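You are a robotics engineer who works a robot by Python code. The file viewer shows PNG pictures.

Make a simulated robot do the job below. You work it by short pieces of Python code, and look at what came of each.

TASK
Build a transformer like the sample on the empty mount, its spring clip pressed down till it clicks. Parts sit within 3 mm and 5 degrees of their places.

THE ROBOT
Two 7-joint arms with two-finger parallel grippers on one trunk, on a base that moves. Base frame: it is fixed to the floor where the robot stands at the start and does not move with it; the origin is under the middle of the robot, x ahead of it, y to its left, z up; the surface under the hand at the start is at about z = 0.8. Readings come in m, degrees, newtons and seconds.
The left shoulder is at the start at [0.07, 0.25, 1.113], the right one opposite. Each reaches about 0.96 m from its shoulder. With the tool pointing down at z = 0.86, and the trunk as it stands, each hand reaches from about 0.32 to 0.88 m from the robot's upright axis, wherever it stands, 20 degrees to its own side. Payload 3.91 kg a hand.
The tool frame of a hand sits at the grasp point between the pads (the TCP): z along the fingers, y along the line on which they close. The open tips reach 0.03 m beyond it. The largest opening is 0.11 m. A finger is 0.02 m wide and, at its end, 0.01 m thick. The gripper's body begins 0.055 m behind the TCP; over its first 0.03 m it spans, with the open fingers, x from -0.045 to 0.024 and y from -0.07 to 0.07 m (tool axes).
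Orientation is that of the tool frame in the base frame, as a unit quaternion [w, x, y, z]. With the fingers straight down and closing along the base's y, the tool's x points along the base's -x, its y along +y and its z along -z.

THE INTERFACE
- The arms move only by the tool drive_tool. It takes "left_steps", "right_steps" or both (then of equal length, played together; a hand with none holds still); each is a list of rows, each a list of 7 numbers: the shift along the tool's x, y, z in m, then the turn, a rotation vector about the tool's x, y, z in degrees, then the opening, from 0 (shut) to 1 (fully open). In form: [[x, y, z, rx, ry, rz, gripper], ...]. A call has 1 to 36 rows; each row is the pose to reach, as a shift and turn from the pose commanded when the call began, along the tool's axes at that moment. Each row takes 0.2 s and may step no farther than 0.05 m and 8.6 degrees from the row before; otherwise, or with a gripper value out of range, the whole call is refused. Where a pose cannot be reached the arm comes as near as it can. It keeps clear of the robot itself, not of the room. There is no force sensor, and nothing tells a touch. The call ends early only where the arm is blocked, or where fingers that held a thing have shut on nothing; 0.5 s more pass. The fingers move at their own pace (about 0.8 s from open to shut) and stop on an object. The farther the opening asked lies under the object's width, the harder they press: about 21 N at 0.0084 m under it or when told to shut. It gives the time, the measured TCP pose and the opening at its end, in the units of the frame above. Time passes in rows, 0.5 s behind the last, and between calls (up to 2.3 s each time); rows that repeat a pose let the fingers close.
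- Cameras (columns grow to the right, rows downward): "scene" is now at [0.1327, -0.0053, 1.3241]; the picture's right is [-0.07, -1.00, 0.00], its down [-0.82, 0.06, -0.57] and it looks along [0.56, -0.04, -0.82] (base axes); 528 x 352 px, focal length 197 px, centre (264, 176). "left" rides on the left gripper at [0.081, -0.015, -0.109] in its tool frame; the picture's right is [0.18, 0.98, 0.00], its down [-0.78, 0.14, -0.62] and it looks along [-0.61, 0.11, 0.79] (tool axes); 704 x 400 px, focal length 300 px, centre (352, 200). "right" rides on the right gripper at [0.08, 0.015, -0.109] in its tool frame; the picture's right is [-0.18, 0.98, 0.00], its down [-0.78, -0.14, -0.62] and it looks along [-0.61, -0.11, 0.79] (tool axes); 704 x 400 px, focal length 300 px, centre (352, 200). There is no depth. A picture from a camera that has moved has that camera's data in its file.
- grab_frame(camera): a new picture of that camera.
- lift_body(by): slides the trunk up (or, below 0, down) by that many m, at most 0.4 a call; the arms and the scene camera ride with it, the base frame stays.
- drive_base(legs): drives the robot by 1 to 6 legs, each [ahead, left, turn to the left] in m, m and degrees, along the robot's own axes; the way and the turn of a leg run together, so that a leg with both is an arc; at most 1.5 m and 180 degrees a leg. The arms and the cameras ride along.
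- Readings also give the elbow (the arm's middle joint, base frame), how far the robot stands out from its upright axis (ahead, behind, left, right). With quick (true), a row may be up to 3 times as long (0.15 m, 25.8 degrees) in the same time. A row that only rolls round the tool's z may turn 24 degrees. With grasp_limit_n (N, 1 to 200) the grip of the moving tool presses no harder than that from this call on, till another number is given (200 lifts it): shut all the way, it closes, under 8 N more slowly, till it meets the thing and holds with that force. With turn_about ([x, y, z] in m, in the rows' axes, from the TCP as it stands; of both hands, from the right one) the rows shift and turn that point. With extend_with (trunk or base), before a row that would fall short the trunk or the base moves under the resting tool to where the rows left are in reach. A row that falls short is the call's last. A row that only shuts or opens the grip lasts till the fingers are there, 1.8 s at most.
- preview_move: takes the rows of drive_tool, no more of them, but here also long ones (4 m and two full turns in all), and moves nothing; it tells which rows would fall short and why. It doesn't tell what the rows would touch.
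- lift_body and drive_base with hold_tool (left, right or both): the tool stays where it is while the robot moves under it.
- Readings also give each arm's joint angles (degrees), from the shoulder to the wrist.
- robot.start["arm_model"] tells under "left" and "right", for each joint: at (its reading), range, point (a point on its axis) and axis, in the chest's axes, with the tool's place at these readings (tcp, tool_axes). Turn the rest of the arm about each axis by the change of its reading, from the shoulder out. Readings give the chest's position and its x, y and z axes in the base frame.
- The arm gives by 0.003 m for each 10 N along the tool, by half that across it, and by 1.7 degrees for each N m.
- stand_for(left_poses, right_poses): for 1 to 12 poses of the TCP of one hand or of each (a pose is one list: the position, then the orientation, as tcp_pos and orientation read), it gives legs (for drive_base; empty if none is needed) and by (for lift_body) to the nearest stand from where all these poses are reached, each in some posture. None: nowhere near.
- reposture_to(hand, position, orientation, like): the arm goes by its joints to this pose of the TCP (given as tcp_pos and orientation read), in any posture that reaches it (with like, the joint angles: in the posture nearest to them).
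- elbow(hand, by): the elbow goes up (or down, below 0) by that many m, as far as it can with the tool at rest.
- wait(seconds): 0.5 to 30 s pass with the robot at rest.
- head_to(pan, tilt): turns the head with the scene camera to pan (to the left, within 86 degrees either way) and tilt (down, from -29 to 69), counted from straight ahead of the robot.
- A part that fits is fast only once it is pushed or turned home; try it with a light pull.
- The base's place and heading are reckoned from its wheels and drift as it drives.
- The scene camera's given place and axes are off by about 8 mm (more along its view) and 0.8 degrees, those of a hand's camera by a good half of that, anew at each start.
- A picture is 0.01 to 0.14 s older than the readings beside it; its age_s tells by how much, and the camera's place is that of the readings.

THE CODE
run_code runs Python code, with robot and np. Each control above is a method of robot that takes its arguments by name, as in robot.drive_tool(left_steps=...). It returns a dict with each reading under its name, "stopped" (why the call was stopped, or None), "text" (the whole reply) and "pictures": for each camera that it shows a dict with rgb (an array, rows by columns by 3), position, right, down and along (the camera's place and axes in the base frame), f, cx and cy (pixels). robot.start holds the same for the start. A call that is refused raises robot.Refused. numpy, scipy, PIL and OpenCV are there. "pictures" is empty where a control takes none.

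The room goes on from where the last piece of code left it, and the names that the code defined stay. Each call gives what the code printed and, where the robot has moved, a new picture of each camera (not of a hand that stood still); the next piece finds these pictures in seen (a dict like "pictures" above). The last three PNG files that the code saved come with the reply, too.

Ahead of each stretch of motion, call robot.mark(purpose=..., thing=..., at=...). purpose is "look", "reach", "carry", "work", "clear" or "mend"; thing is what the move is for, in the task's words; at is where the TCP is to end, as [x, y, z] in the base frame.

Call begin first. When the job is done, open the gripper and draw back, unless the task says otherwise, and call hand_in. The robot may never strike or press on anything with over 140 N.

Request:
begin()

```text
The code runs in /workdir/runs/start0.
time_s: 0.0
left_tcp_pos: [0.4466, 0.2282, 1.124]
left_orientation: [-0.002, 0.0, 1.0, 0.0]
left_gripper_width: 0.1102
left_joint angles: [96.3, 49.6, -62.8, 119.3, 110.6, -115.2, 75.4]
left_elbow: [0.3405, 0.5455, 1.1543]
right_tcp_pos: [0.6004, -0.1901, 1.1302]
right_orientation: [-0.001, 0.0, 1.0, 0.0]
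right_gripper_width: 0.1098
right_joint angles: [97.1, 35.1, -68.5, 90.9, -83.3, 115.3, -121.6]
right_elbow: [0.4084, -0.4648, 1.1642]
trunk travel left (down, up): [-0.548, 0.392]
robot x, y, heading: [-0.0015, 0.002, 0.2]
stands out: [0.657, 0.29, 0.623, 0.548]
chest position: [0.0041, 0.0006, 1.1139]
chest axes: [[1.0, 0.0, -0.004], [0.0, 1.0, -0.0003], [0.004, 0.0003, 1.0]]
head pan, tilt: [-4.1, 55.4]
at 0 s; pictures: scene, right, left
```

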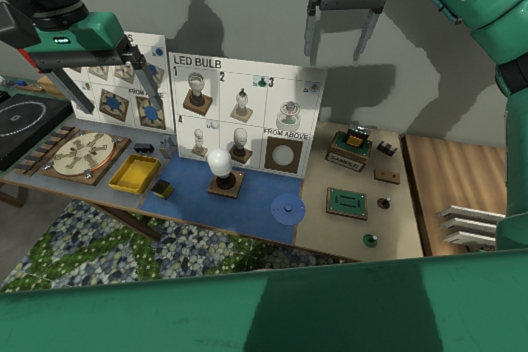

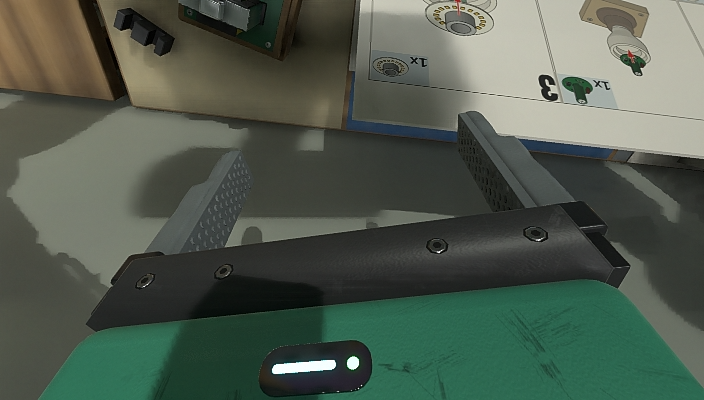

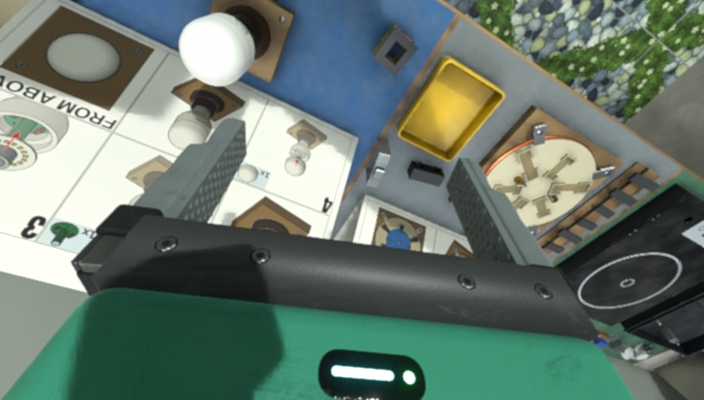

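```python
from PIL import Image
import cv2
print(robot.start.keys())
P=robot.start['pictures']
for k,v in P.items():
    print(k,{a:(b if a!='rgb' else b.shape) for a,b in v.items()})
def crop(p,box,s,name):
    im=Image.fromarray(p['rgb'] if isinstance(p,dict) else p).crop(box)
    im=im.resize((int(im.width*s),int(im.height*s)),Image.BICUBIC); im.save(name)
crop(P['scene'],(290,100,440,270),6,'a.png')
crop(P['scene'],(80,110,260,230),6,'b.png')
crop(P['left'],(330,0,530,200),5,'c.png')
print(robot.start['arm_model'])
print([m for m in dir(robot) if not m.startswith('_')])
```

```text
dict_keys(['stopped', 'text', 'time_s', 'left_tcp_pos', 'left_orientation', 'left_gripper_width', 'left_joint angles', 'left_elbow', 'right_tcp_pos', 'right_orientation', 'right_gripper_width', 'right_joint angles', 'right_elbow', 'trunk travel left (down, up)', 'robot x, y, heading', 'stands out', 'chest position', 'chest axes', 'head pan, tilt', 'pictures', 'arm_model'])
scene {'position': array([ 0.1327, -0.0053,  1.3241]), 'right': array([-7.220e-02, -9.974e-01,  6.000e-04]), 'down': array([-0.8228,  0.0593, -0.5652]), 'along': array([ 0.5637, -0.0413, -0.825 ]), 'f': 197.0, 'cx': 264.0, 'cy': 176.0, 'age_s': 0.042, 'rgb': (352, 528, 3)}
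right {'position': array([ 0.5202, -0.1765,  1.2395]), 'right': array([ 1.781e-01,  9.840e-01, -5.000e-04]), 'down': array([ 0.7754, -0.14  ,  0.6158]), 'along': array([ 0.6058, -0.11  , -0.788 ]), 'f': 300.4, 'cx': 352.0, 'cy': 200.0, 'age_s': 0.042, 'rgb': (400, 704, 3)}
left {'position': array([0.3667, 0.211 , 1.2354]), 'right': array([-0.1793,  0.9837, -0.0011]), 'down': array([0.776 , 0.1422, 0.6146]), 'along': array([ 0.6048,  0.1094, -0.7889]), 'f': 300.4, 'cx': 352.0, 'cy': 200.0, 'age_s': 0.029, 'rgb': (400, 704, 3)}
{'left': {'at': [96.34, 49.56, -62.83, 119.31, 110.62, -115.17, 75.4], 'range': [[-66.0, 170.0], [-23.0, 147.0], [-147.0, 147.0], [2.0, 144.0], [-164.0, 164.0], [-115.0, 115.0], [-172.0, 172.0]], 'point': [[0.0656, 0.1741, 0.0006], [0.0656, 0.2497, 0.0007], [0.1429, 0.341, 0.0096], [0.3358, 0.5426, 0.041], [0.3798, 0.4465, 0.098], [0.4365, 0.2261, 0.2053], [0.4369, 0.2261, 0.1503]], 'axis': [[0.0, -1.0, -0.0003], [-0.1143, -0.0003, 0.9934], [-0.6444, -0.761, -0.0744], [0.447, -0.296, -0.8442], [-0.2255, 0.8759, -0.4265], [-0.9676, -0.2524, -0.0066], [-0.0068, -0.0003, 1.0]], 'slides': [False, False, False, False, False, False, False], 'tcp': [0.4378, 0.2262, 0.0153], 'tool_axes': [[-1.0, -0.0004, -0.0068], [-0.0004, 1.0, 0.0003], [0.0068, 0.0003, -1.0]]}, 'right': {'at': [97.12, 35.06, -68.52, 90.87, -83.3, 115.25, -121.61], 'range': [[-66.0, 170.0], [-23.0, 147.0], [-147.0, 147.0], [2.0, 144.0], [-164.0, 164.0], [-115.0, 115.0], [-172.0, 172.0]], 'point': [[0.0656, -0.1747, 0.0005], [0.0656, -0.2503, 0.0005], [0.163, -0.3192, 0.0131], [0.4, -0.4649, 0.051], [0.4721, -0.3849, 0.1041], [0.5906, -0.1912, 0.2124], [0.591, -0.1911, 0.1574]], 'axis': [[0.0, -1.0, -0.0003], [0.128, 0.0003, -0.9918], [0.8118, -0.5745, 0.1046], [-0.3277, -0.2999, 0.8959], [0.471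, 0.7702, 0.4301], [-0.8517, 0.5241, -0.0058], [0.007, 0.0003, -1.0]], 'slides': [False, False, False, False, False, False, False], 'tcp': [0.5919, -0.1911, 0.0224], 'tool_axes': [[-1.0, 0.0, -0.007], [0.0, 1.0, 0.0003], [0.007, 0.0003, -1.0]]}}
['Refused', 'start']
at 0 s; pictures: a.png, b.png, c.png
```

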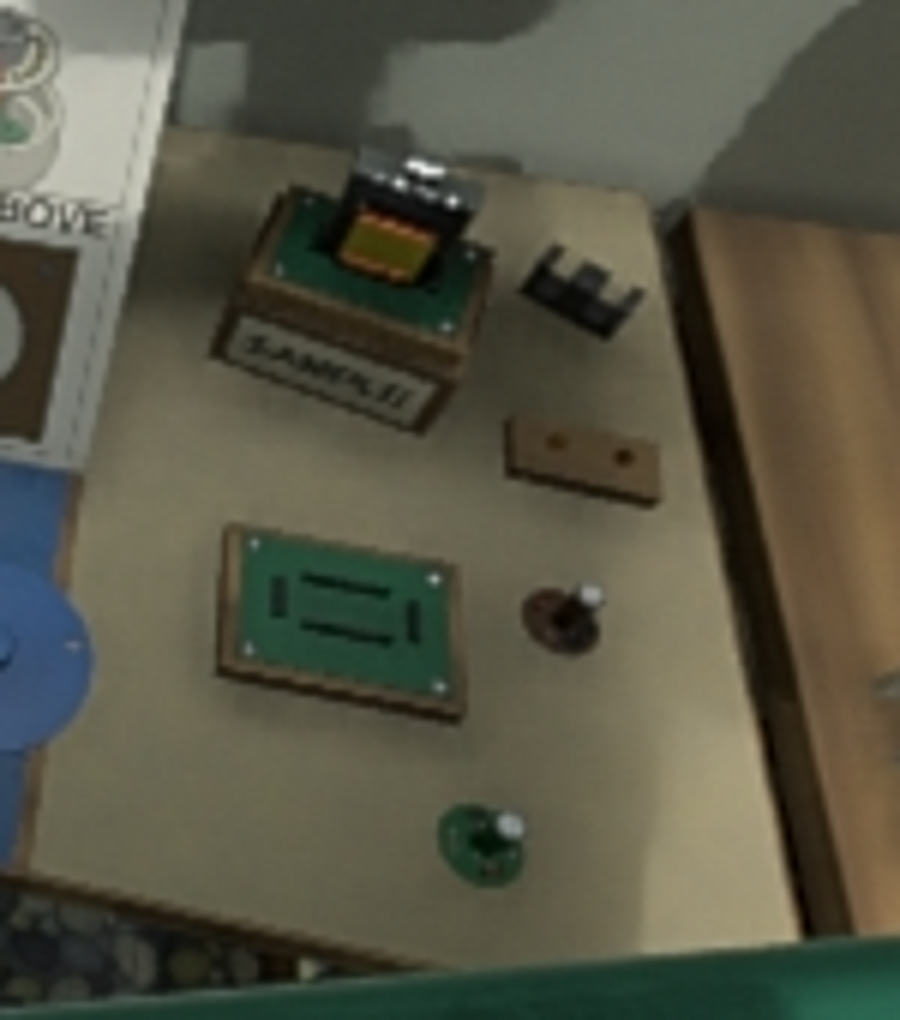

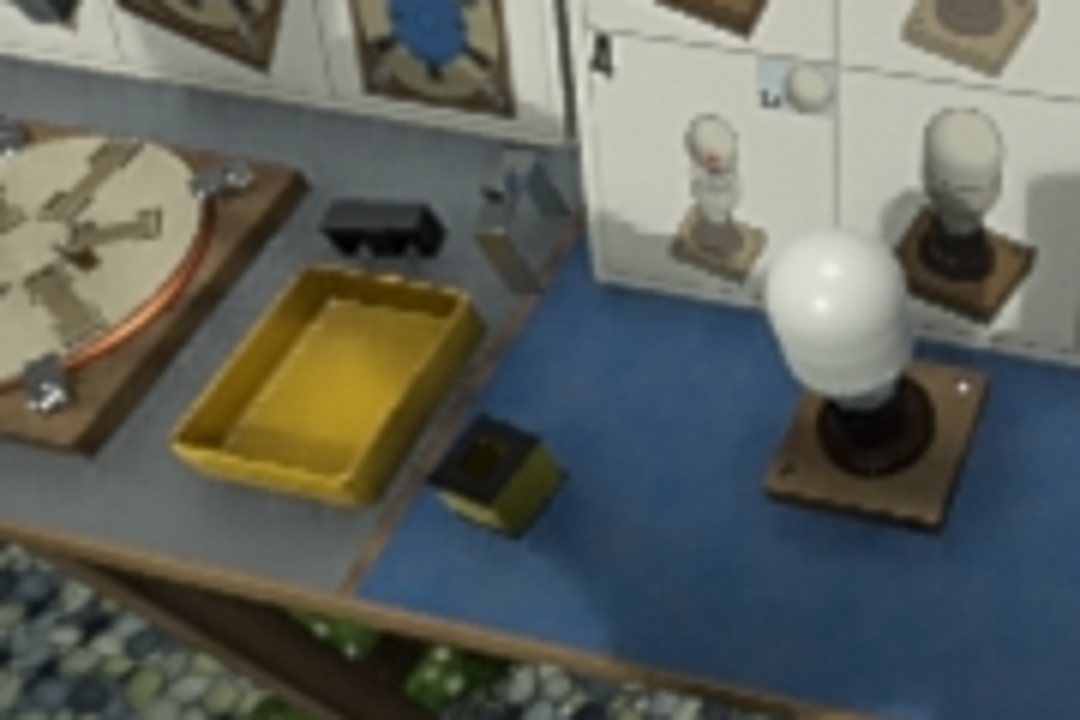

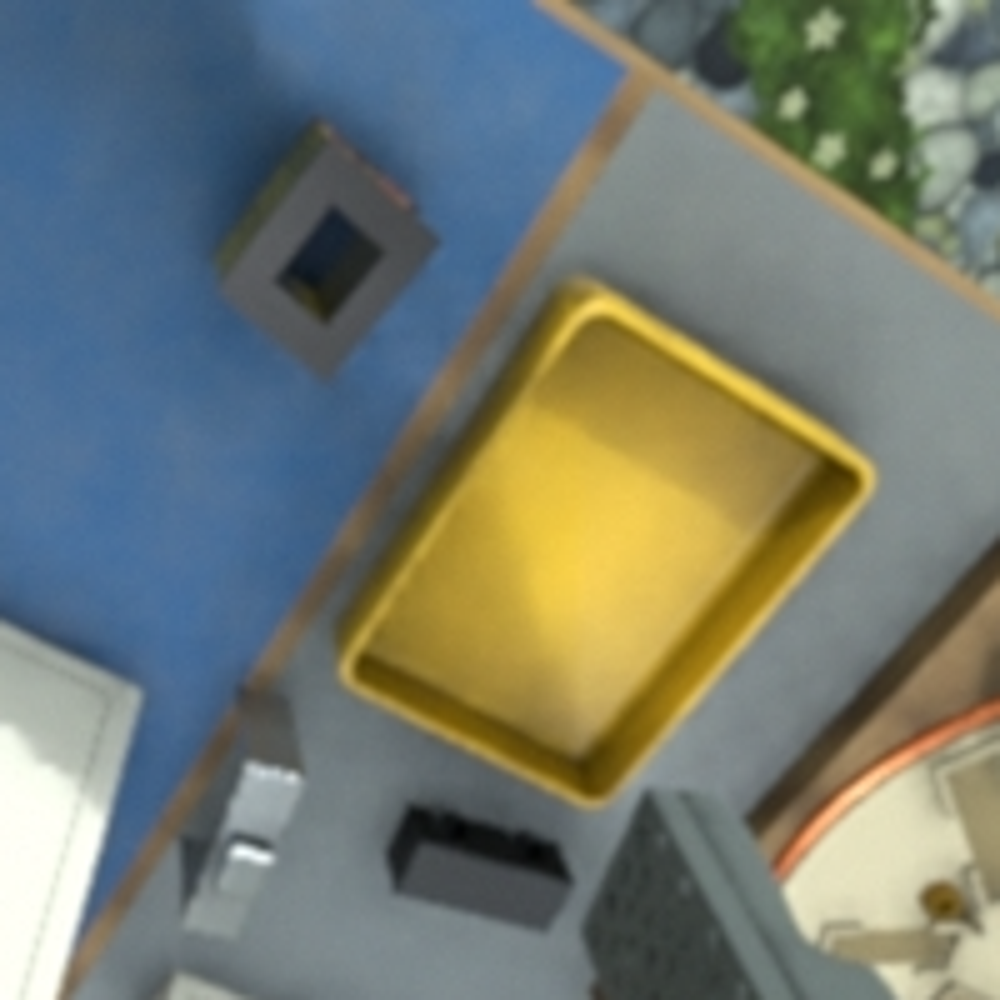

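```python
from scipy.spatial.transform import Rotation as Rot
def ray(p,u,v):
    d=p['along']+p['right']*(u-p['cx'])/p['f']+p['down']*(v-p['cy'])/p['f']
    return d/np.linalg.norm(d)
def hit(p,u,v,z):
    d=ray(p,u,v); return p['position']+d*(z-p['position'][2])/d[2]
def proj(p,X):
    d=np.asarray(X)-p['position']; z=d@p['along']
    return np.stack([p['cx']+p['f']*(d@p['right'])/z,p['cy']+p['f']*(d@p['down'])/z],-1)
def tri(obs):
    A=np.zeros((3,3));b=np.zeros(3)
    for p,u,v in obs:
        d=ray(p,u,v);M=np.eye(3)-np.outer(d,d);A+=M;b+=M@p['position']
    X=np.linalg.solve(A,b)
    return X,[np.round(proj(p,X)-[u,v],1) for p,u,v in obs]
def grab(cam,n=1):
    ims=[]
    for i in range(n):
        r=robot.grab_frame(camera=cam); p=r['pictures'][cam]; ims.append(p['rgb'].astype(float))
    p=dict(p); p['rgb']=np.clip(np.mean(ims,0)+.5,0,255).astype(np.uint8); return p
np.set_printoptions(precision=4,suppress=True,linewidth=150)
S0=grab('scene',6);L0=grab('left',6);R0=grab('right',6)
for n,(u,v) in dict(mount=(347,202),sample=(351,143),E1=(387,149),bob=(163,190),E2=(144,149),clip=(168,149),tabfr=(295,246),tabfl=(140,210)).items():
    print(n,hit(S0,u,v,0.8),hit(S0,u,v,0.83))
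print(tri([(S0,80+489/6,110+460/6),(L0,330+328/5,258/5)]))
print(tri([(S0,80+383/6,110+215/6),(L0,330+482/5,885/5)]))
print(tri([(S0,80+350/6,110+595/6),(L0,330+635/5,80/5)]))
crop(R0,(90,0,330,120),5,'a.png')
crop(S0,(320,115,410,180),12,'b.png')
crop(L0,(350,120,460,200),10,'c.png')
```

```text
mount [ 0.3802 -0.2697  0.8   ] [ 0.366  -0.2546  0.83  ]
sample [ 0.6134 -0.3583  0.8   ] [ 0.5859 -0.3381  0.83  ]
E1 [ 0.5756 -0.4768  0.8   ] [ 0.5502 -0.4498  0.83  ]
bob [0.4611 0.2819 0.8   ] [0.4423 0.2655 0.83  ]
E2 [0.6376 0.3858 0.8   ] [0.6087 0.3634 0.83  ]
clip [0.6314 0.3007 0.8   ] [0.6029 0.2832 0.83  ]
tabfr [ 0.2655 -0.0958  0.8   ] [ 0.2579 -0.0906  0.83  ]
tabfl [0.398  0.3336 0.8   ] [0.3828 0.3142 0.83  ]
(array([0.4416, 0.271 , 0.8422]), [array([-2.3,  1.5]), array([-5.4,  3.2])])
(array([0.6116, 0.3688, 0.8359]), [array([-2.1,  1.4]), array([-4.5,  2.4])])
(array([0.3948, 0.3406, 0.8063]), [array([-2.3,  1.1]), array([-5.1,  2.4])])
at 0 s; pictures: a.png, b.png, c.png
```

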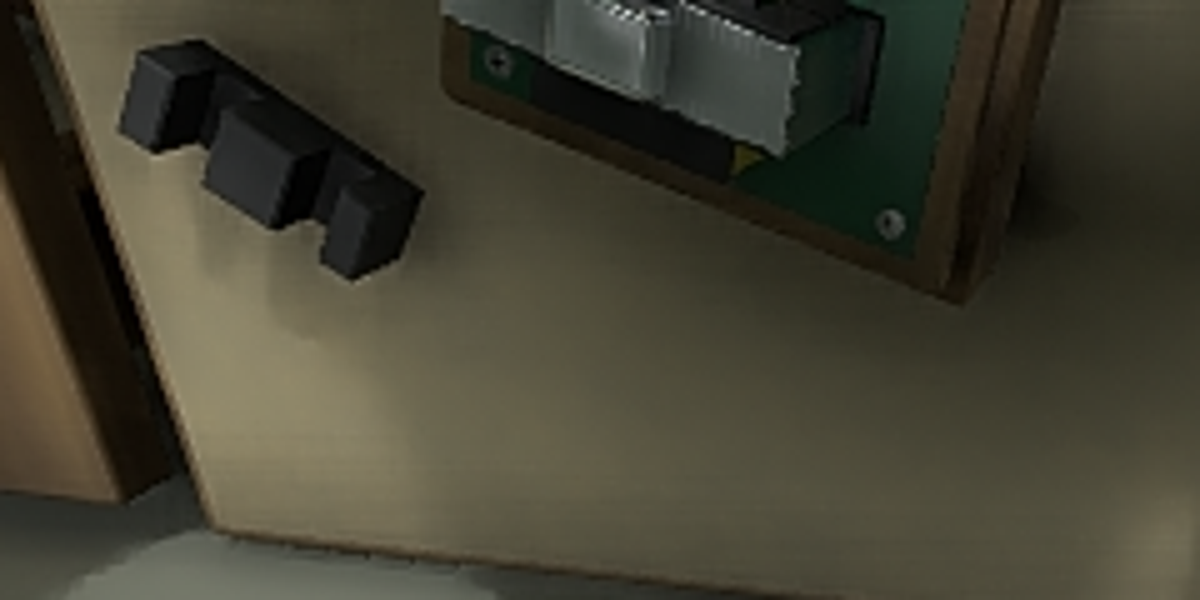

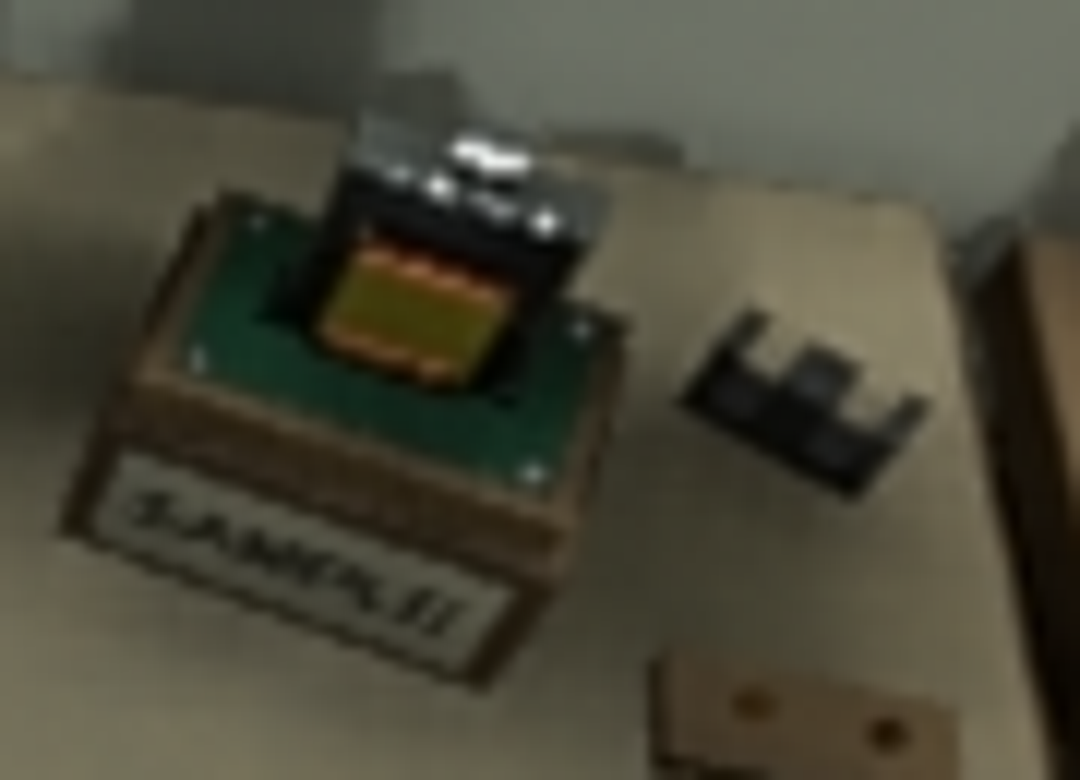

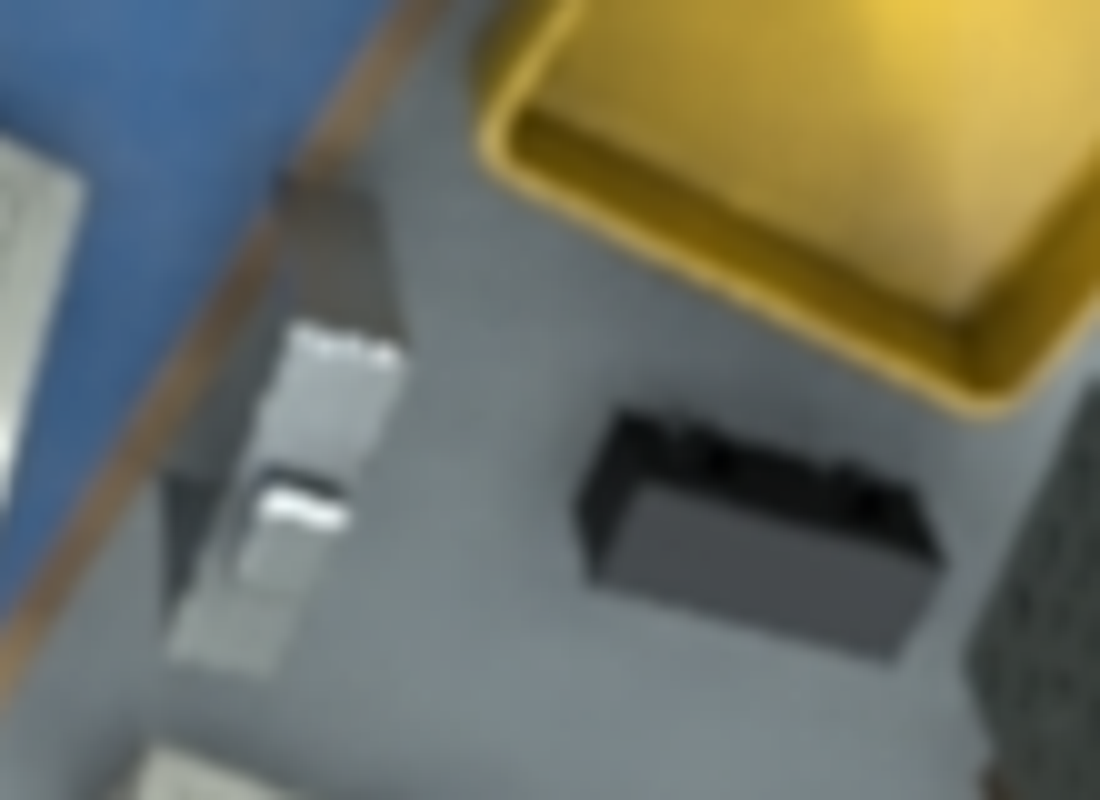

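```python
print('LED bl',tri([(S0,179.5,157),(L0,358,138)]))
print('LED tr',tri([(S0,326,69),(R0,352,119)]))
print('LED br',hit(S0,303,178,0.8))
print('table far right',tri([(S0,398,132.5),(R0,133,106)]))
print('E1 mid top',tri([(S0,320+828/12,115+368/12),(R0,90+253/5,165/5)]))
print('other board br',hit(S0,173,134,0.8),hit(L0,365,194.5,0.8))
for z in (1.0,1.03,1.05):print(z,hit(S0,168,52,z),hit(S0,163,35,z))
def quat(yaw):
    # tool down; yaw about base z from the start orientation
    R=Rot.from_euler('z',yaw,degrees=True)*Rot.from_quat([0,1,0,0]); q=R.as_quat(); return [q[3],q[0],q[1],q[2]]
for n,pts in dict(E2=[(350+645/10,120+480/10),(350+943/10,120+565/10),(350+893/10,120+662/10),(350+593/10,120+583/10)]).items():
    print(n,[hit(L0,u,v,0.83) for u,v in pts])
print('clip',[hit(L0,350+u/10,120+v/10,0.86) for u,v in [(292,320),(408,352),(272,678),(166,657)]])
print('bob',[hit(L0,330+u/5,v/5,0.84) for u,v in [(328,140),(440,240),(328,382),(220,282)]])
print('E1',[hit(R0,90+u/5,v/5,0.83) for u,v in [(138,50),(120,130),(353,282),(377,210)]])
print('mount',[hit(S0,290+u/6,100+v/6,0.815) for u,v in [(254,543),(434,579),(440,687),(248,649)]])
for yaw in (-100,-60,-30,-10,20,80):
    print(yaw,robot.stand_for(left_poses=[[0.37,-0.26,0.87]+quat(yaw)]), robot.stand_for(right_poses=[[0.37,-0.26,0.87]+quat(yaw)]))
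Image.fromarray(S0['rgb']).resize((1584,1056),Image.BICUBIC).save('a.png')
```

```text
LED bl (array([0.5775, 0.2531, 0.8087]), [array([-1.4,  1.4]), array([-3.4,  2.6])])
LED tr (array([ 0.5852, -0.1857,  1.086 ]), [array([1.1, 0.3]), array([4.9, 1.3])])
LED br [ 0.4741 -0.1556  0.8   ]
table far right (array([ 0.6151, -0.5062,  0.8372]), [array([-2.2,  0.5]), array([-5.7,  0.4])])
E1 mid top (array([ 0.5351, -0.4252,  0.8625]), [array([-2.2,  0.4]), array([-6.5, -0.3])])
other board br [0.7071 0.2972 0.8   ] [0.6838 0.2923 0.8   ]
1.0 [0.9036 0.2759 1.    ] [1.049  0.3241 1.    ]
1.03 [0.8322 0.2499 1.03  ] [0.9642 0.2936 1.03  ]
1.05 [0.7847 0.2325 1.05  ] [0.9076 0.2733 1.05  ]
E2 [array([0.5967, 0.3528, 0.83  ]), array([0.6035, 0.4049, 0.83  ]), array([0.6231, 0.4038, 0.83  ]), array([0.617 , 0.3505, 0.83  ])]
clip [array([0.5633, 0.2854, 0.86  ]), array([0.5653, 0.3028, 0.86  ]), array([0.6242, 0.2969, 0.86  ]), array([0.6232, 0.28  , 0.86  ])]
bob [array([0.4133, 0.2702, 0.84  ]), array([0.4288, 0.3021, 0.84  ]), array([0.4652, 0.2845, 0.84  ]), array([0.4473, 0.2524, 0.84  ])]
E1 [array([ 0.512 , -0.4511,  0.83  ]), array([ 0.5258, -0.4658,  0.83  ]), array([ 0.5662, -0.4301,  0.83  ]), array([ 0.5524, -0.4151,  0.83  ])]
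mount [array([ 0.4136, -0.2303,  0.815 ]), array([ 0.3874, -0.3124,  0.815 ]), array([ 0.3322, -0.2953,  0.815 ]), array([ 0.3573, -0.2121,  0.815 ])]
-100 {'stopped': None, 'text': 'legs: []\nby: 0.0', 'legs': [], 'by': 0.0, 'pictures': {}} {'stopped': None, 'text': 'legs: []\nby: 0.0', 'legs': [], 'by': 0.0, 'pictures': {}}
-60 {'stopped': None, 'text': 'legs: []\nby: 0.0', 'legs': [], 'by': 0.0, 'pictures': {}} {'stopped': None, 'text': 'legs: []\nby: 0.0', 'legs': [], 'by': 0.0, 'pictures': {}}
-30 {'stopped': None, 'text': 'legs: []\nby: 0.0', 'legs': [], 'by': 0.0, 'pictures': {}} {'stopped': None, 'text': 'legs: []\nby: 0.0', 'legs': [], 'by': 0.0, 'pictures': {}}
-10 {'stopped': None, 'text': 'legs: []\nby: 0.0', 'legs': [], 'by': 0.0, 'pictures': {}} {'stopped': None, 'text': 'legs: []\nby: 0.0', 'legs': [], 'by': 0.0, 'pictures': {}}
20 {'stopped': None, 'text': 'legs: []\nby: 0.0', 'legs': [], 'by': 0.0, 'pictures': {}} {'stopped': None, 'text': 'legs: []\nby: 0.0', 'legs': [], 'by': 0.0, 'pictures': {}}
80 {'stopped': None, 'text': 'legs: []\nby: 0.0', 'legs': [], 'by': 0.0, 'pictures': {}} {'stopped': None, 'text': 'legs: []\nby: 0.0', 'legs': [], 'by': 0.0, 'pictures': {}}
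at 0 s; pictures: scene, a.png
```

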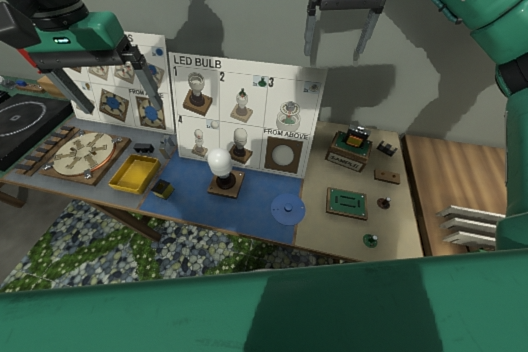

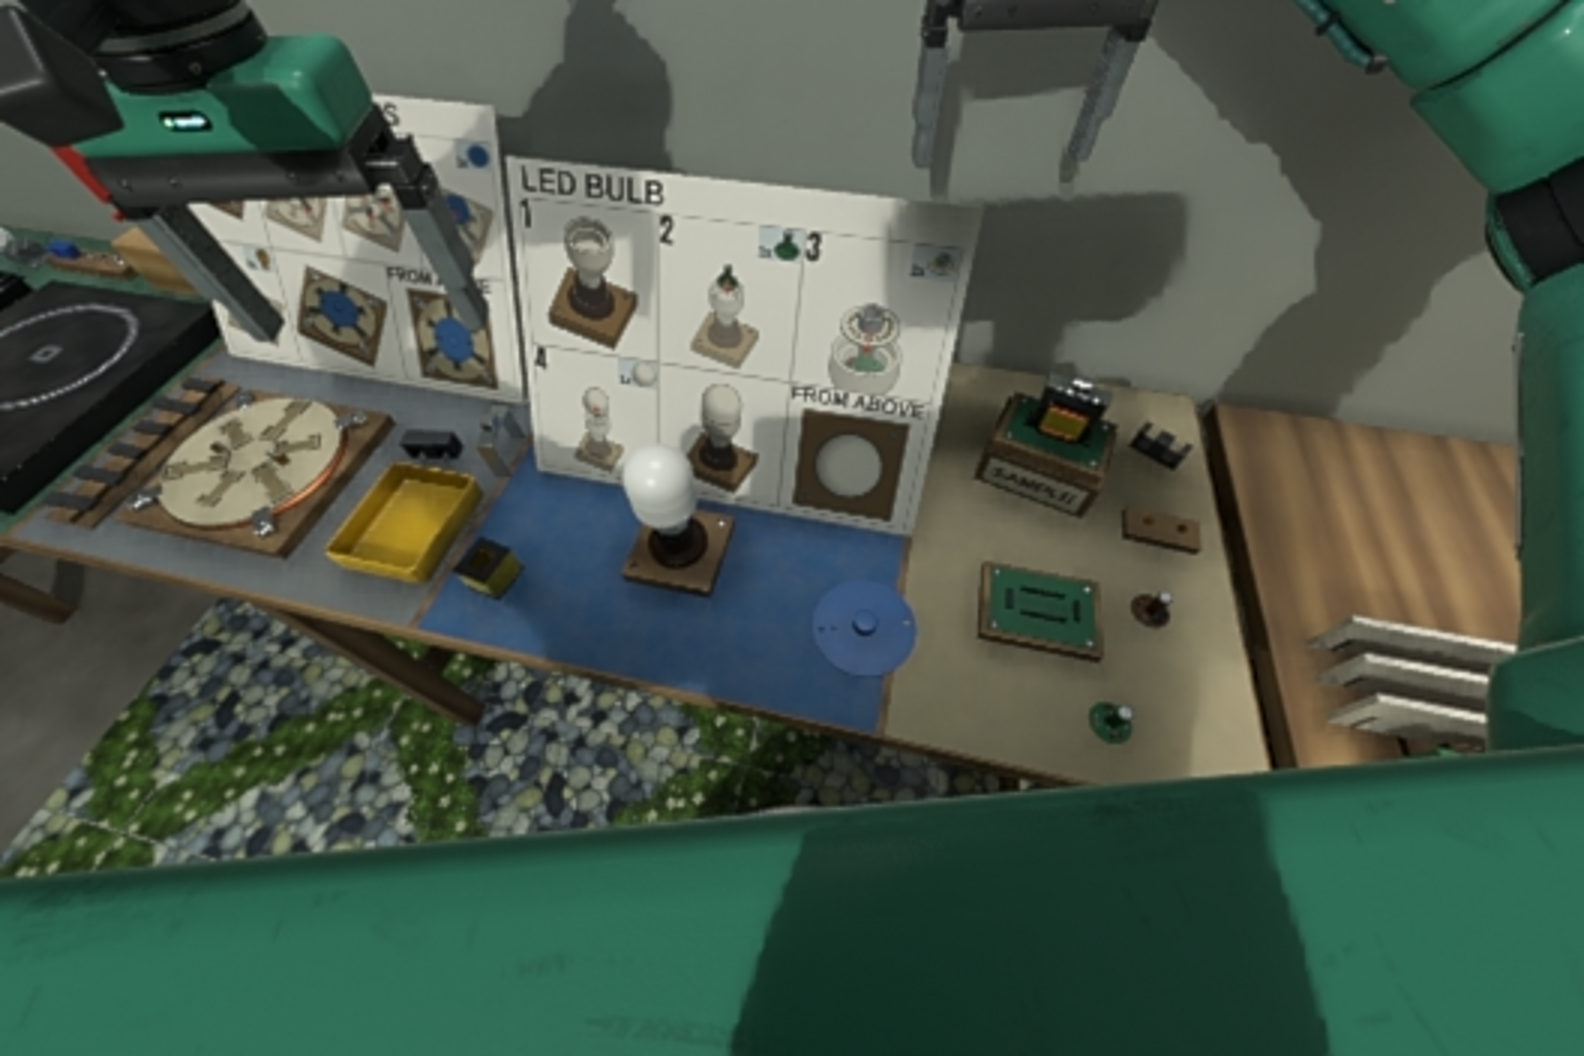

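```python
from scipy.interpolate import CubicSpline, PchipInterpolator
from scipy.spatial.transform import Slerp
import pickle
state=dict(robot.start)
LOG=[]
def Rq(q): return Rot.from_quat([q[1],q[2],q[3],q[0]])
def pose(h,s=None):
    s=s or state
    return np.array(s[h+'_tcp_pos'],float),Rq(s[h+'_orientation'])
DOWN=Rot.from_quat([0,1,0,0])
def Ry(yaw): return Rot.from_euler('z',yaw,degrees=True)*DOWN
def ypr(R): return (R*DOWN.inv()).as_euler('ZYX',degrees=True)
grip={'left':1.0,'right':1.0}
def plan(h,wps,R1=None,g1=None,v=0.04,w=7.0,n=None,gspan=(0,1),rspan=(0,1),p0R0=None):
    p0,R0_=p0R0 or pose(h)
    pts=np.array([p0]+[np.array(x,float) for x in wps])
    R1=R1 if R1 is not None else R0_
    g0=grip[h]; g1=g0 if g1 is None else g1
    d=np.r_[0,np.cumsum(np.linalg.norm(np.diff(pts,axis=0),axis=1)+1e-9)]
    sp=PchipInterpolator(d/d[-1],pts,axis=0)
    rv=(R0_.inv()*R1).as_rotvec(degrees=True)
    def make(n):
        t=np.arange(1,n+1)/n; s=0.5*t+0.5*(3*t*t-2*t**3)
        P=R0_.inv().apply(sp(s)-p0)
        sr=np.clip((s-rspan[0])/(rspan[1]-rspan[0]),0,1); sg=np.clip((s-gspan[0])/(gspan[1]-gspan[0]),0,1)
        return np.c_[P,sr[:,None]*rv,g0+(g1-g0)*sg]
    if n is None:
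        for n in range(1,37):
            r=make(n); dd=np.diff(np.vstack([np.zeros(7),r]),axis=0)
            if np.linalg.norm(dd[:,:3],axis=1).max()<=v and np.linalg.norm(dd[:,3:6],axis=1).max()<=w: break
    return make(n)
def show(h):
    p,R=pose(h); print(h,'t',state['time_s'],'pos',p,'ypr',ypr(R).round(2),'w',state[h+'_gripper_width'],'q',state[h+'_joint angles'],'stopped',state.get('stopped'))
def run(h,rows,**kw):
    r=robot.drive_tool(**{h+'_steps':np.asarray(rows).tolist()},**kw)
    state.update(r); grip[h]=float(rows[-1][6]); LOG.append(r); show(h); return r
def prev(h,rows):
    r=robot.preview_move(**{h+'_steps':np.asarray(rows).tolist()}); print(len(rows),r['text']); return r
V={}
def snap(name,cam,n=4):
    p=grab(cam,n)
    if cam!='scene':
        p['tcp'],p['R']=pose(cam); p['w']=state[cam+'_gripper_width']
        Rc=np.c_[p['right'],p['down'],p['along']]
        print(name,'cam in tool',p['R'].inv().apply(p['position']-p['tcp']),(p['R'].inv()*Rot.from_matrix(Rc)).as_rotvec(degrees=True))
    p['cam']=cam; V[name]=p; return p
snap('R0','right');snap('L0','left');V['S0']=S0
print('far edge',hit(R0,133,106,0.8),hit(R0,343,129,0.8))
print('pedestal',hit(R0,90+445/5,95/5,0.855),hit(R0,90+945/5,293/5,0.855))
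rows=plan('right',[[0.565,-0.31,1.125],[0.535,-0.40,1.06]],Ry(-35),g1=0.8)
print(rows); prev('right',rows)
print(robot.grab_frame(camera='right')['text'])
```

```text
R0 cam in tool [ 0.0804  0.0136 -0.1091] [-27.731  -33.2131  96.1175]
L0 cam in tool [ 0.0803 -0.0172 -0.1111] [-31.6382 -26.5334  76.4701]
far edge [ 0.6248 -0.5278  0.8   ] [ 0.7166 -0.2266  0.8   ]
pedestal [ 0.5322 -0.373   0.855 ] [ 0.5907 -0.2775  0.855 ]
[[ 0.007  -0.0246  0.0002 -0.0035 -0.011   3.4694  0.9802]
 [ 0.0168 -0.0586  0.0012 -0.0085 -0.0269  8.4694  0.9516]
 [ 0.0282 -0.0966  0.0034 -0.0144 -0.0456 14.3878  0.9178]
 [ 0.0398 -0.1337  0.0081 -0.0206 -0.0654 20.6122  0.8822]
 [ 0.0505 -0.1668  0.0268 -0.0265 -0.0841 26.5306  0.8484]
 [ 0.0593 -0.1928  0.0512 -0.0315 -0.1    31.5306  0.8198]
 [ 0.0653 -0.2099  0.0703 -0.035  -0.111  35.      0.8   ]]
7 every row is in reach
taken
at 0 s; pictures: scene
```

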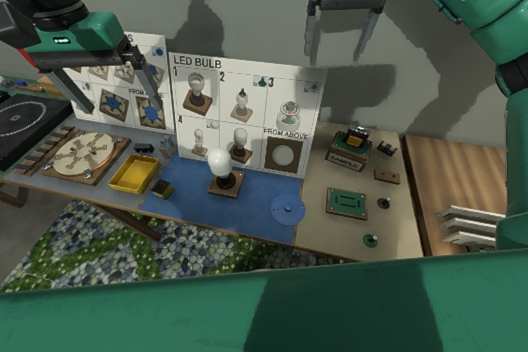

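```python
robot.mark(purpose='reach',thing='lower E core',at=[0.539,-0.44,0.84])
rows=plan('right',[[0.56,-0.31,1.125],[0.525,-0.405,1.04]],Ry(-35),g1=0.8)
run('right',rows)
p=snap('R1','right'); snap('S1','scene')
crop(p,(100,0,604,260),3,'a.png')
```

```text
right t 2.1 pos [ 0.5246 -0.4043  1.0402] ypr [-34.91  -0.25  -0.04] w 0.0882 q [106.2, 68.9, -91.7, 107.0, -80.8, 100.9, -106.3] stopped None
R1 cam in tool [ 0.0806  0.0133 -0.1097] [-27.5902 -33.0389  96.1409]
at 2 s; pictures: scene, right, a.png
```

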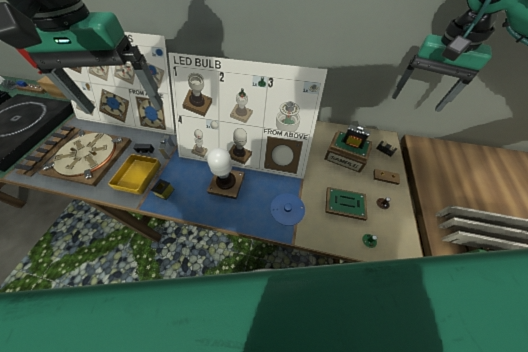

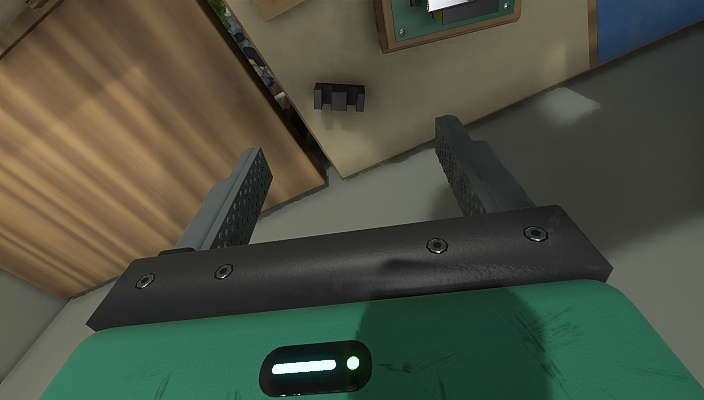

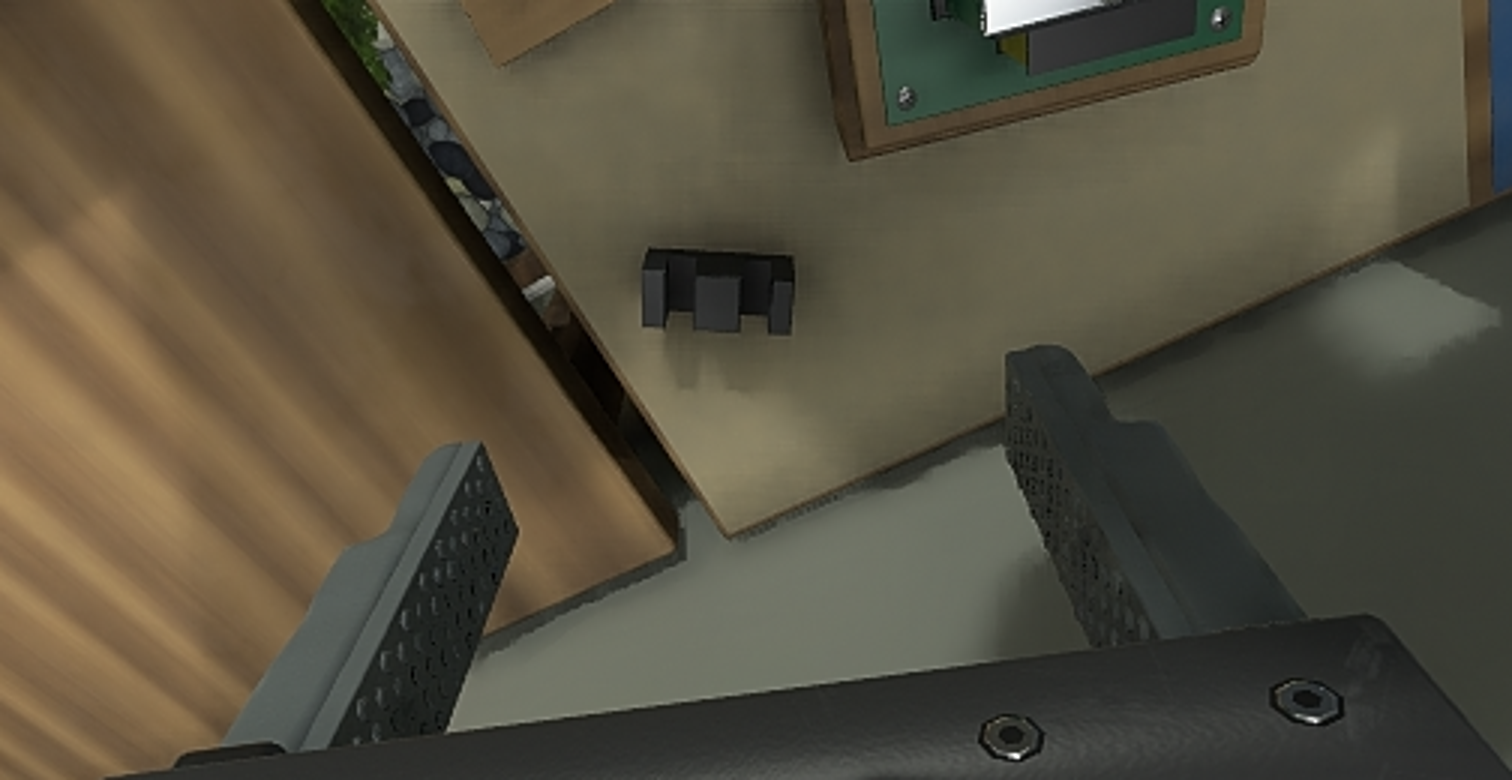

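```python
from PIL import ImageDraw
def zoom(p,box,s,name,gamma=1.0,lines=None,pts=None):
    if isinstance(p,str): p=V[p]
    a=(255*(p['rgb']/255.)**gamma).astype(np.uint8)
    im=Image.fromarray(a).crop(box); im=im.resize((int(im.width*s),int(im.height*s)),Image.BICUBIC)
    d=ImageDraw.Draw(im)
    for L in (lines or []):
        q=(np.asarray(L)-box[:2])*s; d.line([tuple(x) for x in q],fill=(255,0,0),width=1)
    for x in (pts if pts is not None else []):
        x=(np.asarray(x)-box[:2])*s; d.ellipse([x[0]-2,x[1]-2,x[0]+2,x[1]+2],fill=(255,0,255))
    im.save(name); return im
zoom('R0',(105,0,185,65),12,'a.png',0.6)
zoom('R1',(300,70,380,125),12,'b.png',0.6)
print(tri([(V['R0'],133,106),(V['R1'],100+731/3,538/3)]))
print(tri([(V['R0'],90+499/5,61/5),(V['R1'],100+906/3,97/3)]))
print(tri([(V['R0'],90+890/5,224/5),(V['R1'],100+1220/3,18/3)]))
zoom('R1',(200,100,500,250),5,'c.png',0.7)
```

```text
(array([ 0.6221, -0.5201,  0.8086]), [array([ 0.2, -0.6]), array([0.1, 0.6])])
(array([ 0.527 , -0.3498,  0.8714]), [array([ 0. , -1.3]), array([0.4, 1.5])])
(array([ 0.571 , -0.2803,  0.8707]), [array([ 0.1, -1.1]), array([0.2, 1.5])])
at 2 s; pictures: a.png, b.png, c.png
```

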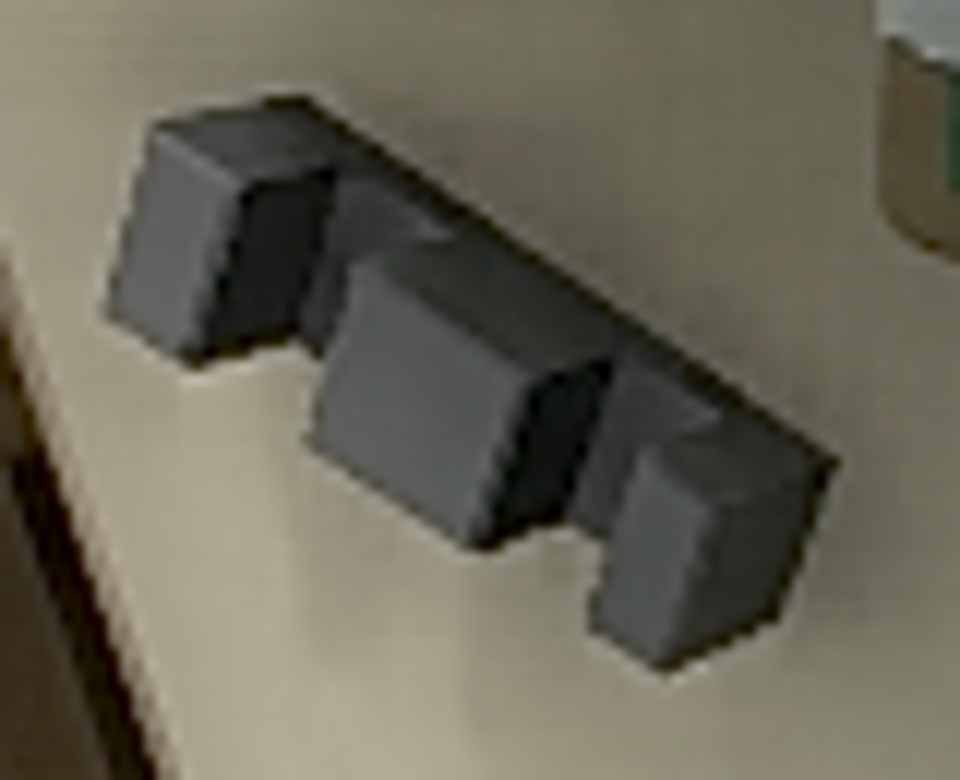

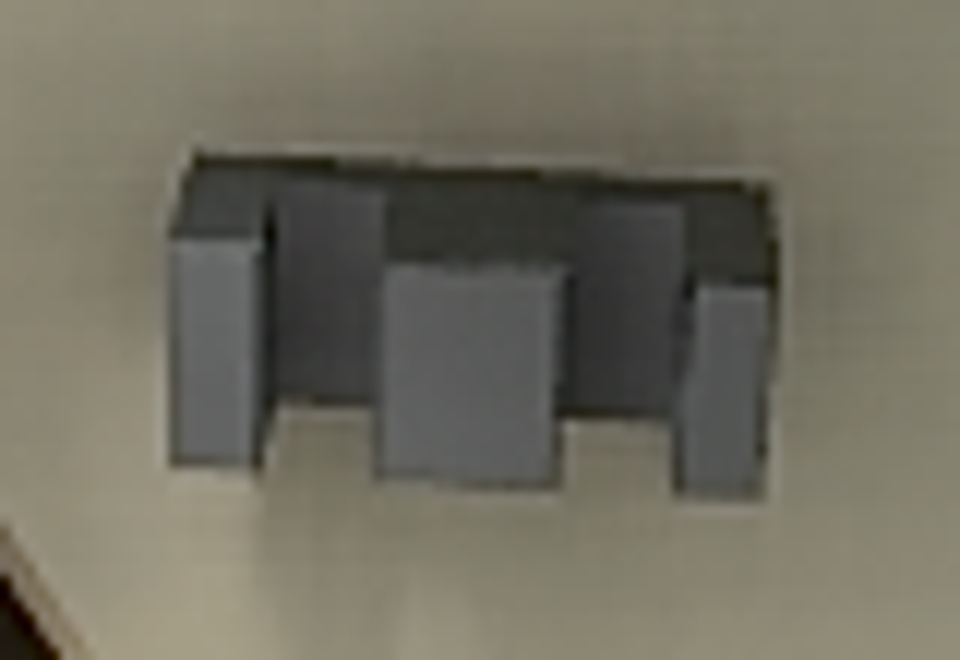

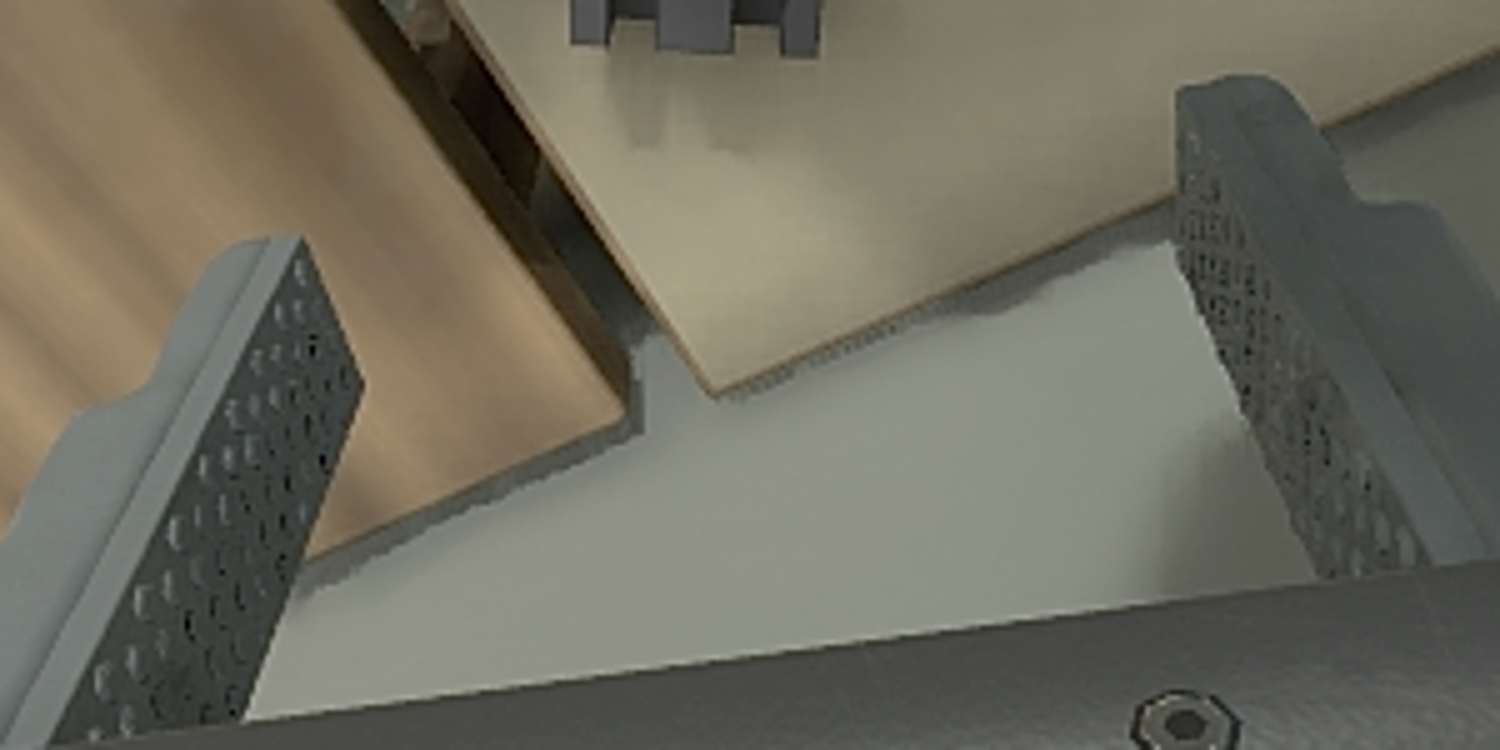

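```python
from scipy.optimize import least_squares
PAR={}  # name -> [value, prior mean, prior sigma]
def par(n,v,s):
    v=np.atleast_1d(np.array(v,float)); PAR[n]=[v.copy(),v.copy(),np.broadcast_to(np.array(s,float),v.shape).copy()]
def val(): return {k:v[0] for k,v in PAR.items()}
par('c_right',np.zeros(6),[.003,.003,.005,.4,.4,.4]);par('c_left',np.zeros(6),[.003,.003,.005,.4,.4,.4]);par('c_scene',np.zeros(6),[.006,.006,.01,.7,.7,.7])
for c in('right','left','scene'): par('f_'+c,[1.,0.],[0.003,0.002])
V['S0']['cam']='scene'
def cam(vn,X=None):
    X=X or val(); p=V[vn]; c=X['c_'+p['cam']]+X.get('v_'+vn,np.zeros(6))
    Rc=np.c_[p['right'],p['down'],p['along']]; R=Rc@Rot.from_rotvec(c[3:],degrees=True).as_matrix()
    q=dict(p); q.update(position=p['position']+Rc@c[:3],right=R[:,0],down=R[:,1],along=R[:,2],f=p['f']*X['f_'+p['cam']][0]); return q
OBS=[] # (view, func(X)->world points, px, sigma, tag)
def obs(vn,fn,px,box=(0,0),s=1,sig=0.4,tag=''):
    global OBS
    OBS=[o for o in OBS if not(o[0]==vn and o[4]==tag)]
    if 'v_'+vn not in PAR: par('v_'+vn,np.zeros(6),[.0003]*3+[.08]*3)
    OBS.append((vn,fn,np.array(px,float).reshape(-1,2)/s+np.array(box[:2]),sig,tag))
def solve(verbose=True,only=None):
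    ks=[k for k in PAR if only is None or k in only]; idx=np.cumsum([0]+[len(PAR[k][0]) for k in ks])
    mu=np.concatenate([PAR[k][1] for k in ks]); sg=np.concatenate([PAR[k][2] for k in ks]); x0=np.concatenate([PAR[k][0] for k in ks])
    base=val()
    def un(z):
        x=mu+z*sg; X=dict(base); X.update({k:x[idx[i]:idx[i+1]] for i,k in enumerate(ks)}); return X
    def res(z):
        X=un(z); C={vn:cam(vn,X) for vn in set(o[0] for o in OBS)}
        return np.concatenate([z]+[((proj(C[o[0]],o[1](X))-o[2])/o[3]).ravel() for o in OBS])
    r=least_squares(res,(x0-mu)/sg,loss='soft_l1',f_scale=2.0,max_nfev=30)
    X=un(r.x); sd=np.sqrt(np.diag(np.linalg.inv(r.jac.T@r.jac)))*sg
    for i,k in enumerate(ks):
        PAR[k][0]=X[k]
        if verbose and k[:2] not in('v_','t_'): print(k,X[k],'+-',sd[idx[i]:idx[i+1]])
    if verbose: print([(o[0],o[4],round(float(np.sqrt(((proj(cam(o[0]),o[1](X))-o[2])**2).mean())),2)) for o in OBS])
def place(P4,pts): return Rot.from_euler('z',P4[3],degrees=True).apply(np.array(pts,float))+P4[:3]
def tool(vn,pts,X=None):
    p=V[vn]; t=(X or val()).get('t_'+vn,np.zeros(6))
    return p['R'].apply(Rot.from_rotvec(t[3:],degrees=True).apply(np.array(pts,float))+t[:3])+p['tcp']
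def tpar(vn):
    if 't_'+vn not in PAR: par('t_'+vn,np.zeros(6),[.0002]*3+[.1]*3)
# E core local: x across thickness (away from the robot), y along length, z up from base
par('Ed',[.052,.020,.026,.016,.008],[.005,.003,.005,.003,.002]) # L,T,H,centre w,outer w
par('E1',[.539,-.44,.805,-48],[.02,.02,.02,10])
def Ept(X,codes):
    L,T,H,C,O=X['Ed']; ys={3:L/2,2:L/2-O,1:C/2}
    return [[sx*T/2,np.sign(k)*ys[abs(k)],z*H] for sx,k,z in codes]
c0=[(-1,-3,1),(1,-3,1),(1,-2,1),(-1,-2,1),(-1,-1,1),(-1,1,1),(1,1,1),(1,-1,1),(-1,3,1),(1,3,1),(1,2,1),(-1,-3,0),(-1,3,0),(1,3,0)]
obs('R0',lambda X:place(X['E1'],Ept(X,c0)),[(152,127),(108,318),(192,370),(242,185),(358,263),(530,378),(478,552),(308,442),(715,505),(665,678),(588,625),(297,95),(840,460),(780,620)],(105,0),12,tag='E1')
obs('R1',lambda X:place(X['E1'],Ept(X,c0[:-1])),[(168,238),(168,468),(260,472),(263,241),(383,263),(567,268),(560,488),(377,482),(780,285),(765,498),(675,495),(192,153),(775,185)],(300,70),12,tag='E1')
par('pad',[.01,.03,0],[.001,.002,.0005])
def padpts(X,vn,codes):
    a,z,dw=X['pad']; return tool(vn,[[sx*a,sy*(V[vn]['w']/2+dw),z] for sx,sy in codes],X)
def padobs(vn,codes,px,box,s,sig=0.5):
    tpar(vn); obs(vn,lambda X:padpts(X,vn,codes),px,box,s,sig,tag='pad')
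padobs('R1',[(1,-1),(-1,-1),(1,1),(-1,1)],[(303,235),(366,383),(1176,92),(1171,247)],(200,100),5)
print(proj(V['R1'],padpts(val(),'R1',[(1,-1),(-1,-1),(1,1),(-1,1)])),OBS[-1][2])
def point(n,views,sig=0.5):
    X,_=tri([(cam(v),*px) for v,px in views.items()]); par('p_'+n,X,0.05)
    for v,px in views.items(): obs(v,lambda X,n=n:X['p_'+n][None],px,sig=sig,tag=n)
point('tabc',dict(R0=(133,106),R1=(200+716/5,100+399/5),S0=(398,132.3)),0.7)
point('ss1',dict(R0=(90+499/5,61/5),R1=(100+906/3,97/3),S0=(320+581/12,115+329/12)))
point('ss2',dict(R0=(90+890/5,224/5),R1=(100+1220/3,18/3),S0=(320+259/12,115+221/12)))
solve()
```

```text
[[269.048  156.6086]
 [281.1448 186.9122]
 [438.0923 128.9845]
 [438.2576 163.1648]] [[260.6 147. ]
 [273.2 176.6]
 [435.2 118.4]
 [434.2 149.4]]
c_right [ 0.0039  0.0047  0.0037 -0.1482 -0.3214  0.0854] +- [0.0009 0.0014 0.0023 0.2772 0.2664 0.141 ]
c_left [-0.  0.  0.  0.  0. -0.] +- [0.003 0.003 0.005 0.4   0.4   0.4  ]
c_scene [-0.0022  0.0038  0.0052 -0.6539 -0.3885  0.1986] +- [0.0045 0.0052 0.0086 0.5153 0.4363 0.5436]
f_right [ 0.9993 -0.    ] +- [0.0029 0.002 ]
f_left [ 1. -0.] +- [0.003 0.002]
f_scene [ 1.0003 -0.    ] +- [0.003 0.002]
Ed [0.0546 0.0204 0.0252 0.0165 0.0082] +- [0.0005 0.0003 0.0006 0.0003 0.0002]
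E1 [  0.5452  -0.4428   0.8022 -48.4931] +- [0.0015 0.0017 0.0044 0.3124]
pad [0.009  0.03   0.0004] +- [0.0002 0.0018 0.0005]
p_tabc [ 0.63   -0.5267  0.8036] +- [0.0027 0.0035 0.0056]
p_ss1 [ 0.5342 -0.3523  0.8661] +- [0.0012 0.0011 0.0036]
p_ss2 [ 0.5793 -0.2818  0.8654] +- [0.0015 0.0011 0.0034]
[('R0', 'E1', 0.22), ('R1', 'E1', 0.27), ('R1', 'pad', 0.63), ('R0', 'tabc', 0.13), ('R1', 'tabc', 0.13), ('S0', 'tabc', 0.05), ('R0', 'ss1', 0.15), ('R1', 'ss1', 0.12), ('S0', 'ss1', 0.07), ('R0', 'ss2', 0.11), ('R1', 'ss2', 0.09), ('S0', 'ss2', 0.06)]
at 2 s; pictures: none, as the robot has not moved
```

```python
robot.mark(purpose='reach',thing='lower E core',at=[0.545,-0.443,0.84])
rows=plan('right',[[0.541,-0.436,0.95],[0.545,-0.443,0.89]],Ry(-48.5),g1=0.68)
run('right',rows)
p=snap('R2','right')
X=val();print(proj(cam('R2'),place(X['E1'],Ept(X,c0))))
zoom('R2',(260,80,440,200),8,'a.png',0.6)
zoom('R2',(480,0,704,200),5,'b.png',0.6)
```

```text
right t 4.7 pos [ 0.5421 -0.4452  0.8905] ypr [-48.41   0.36  -0.04] w 0.0738 q [94.5, 71.5, -99.9, 103.6, -89.8, 84.1, -99.7] stopped None
R2 cam in tool [ 0.0807  0.0136 -0.108 ] [-27.7001 -33.1597  96.0408]
[[307.2107 114.9938]
 [315.8723 145.4288]
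 [328.3828 143.3735]
 [320.5427 112.6354]
 [338.5352 109.4525]
 [366.3926 104.5246]
 [371.3427 136.3157]
 [345.2532 140.6019]
 [399.2114  98.7189]
 [402.0312 131.2739]
 [388.7888 133.4495]
 [311.9157 100.1192]
 [394.5522  85.0425]
 [397.3783 115.2557]]
at 5 s; pictures: scene, right, a.png, b.png
```

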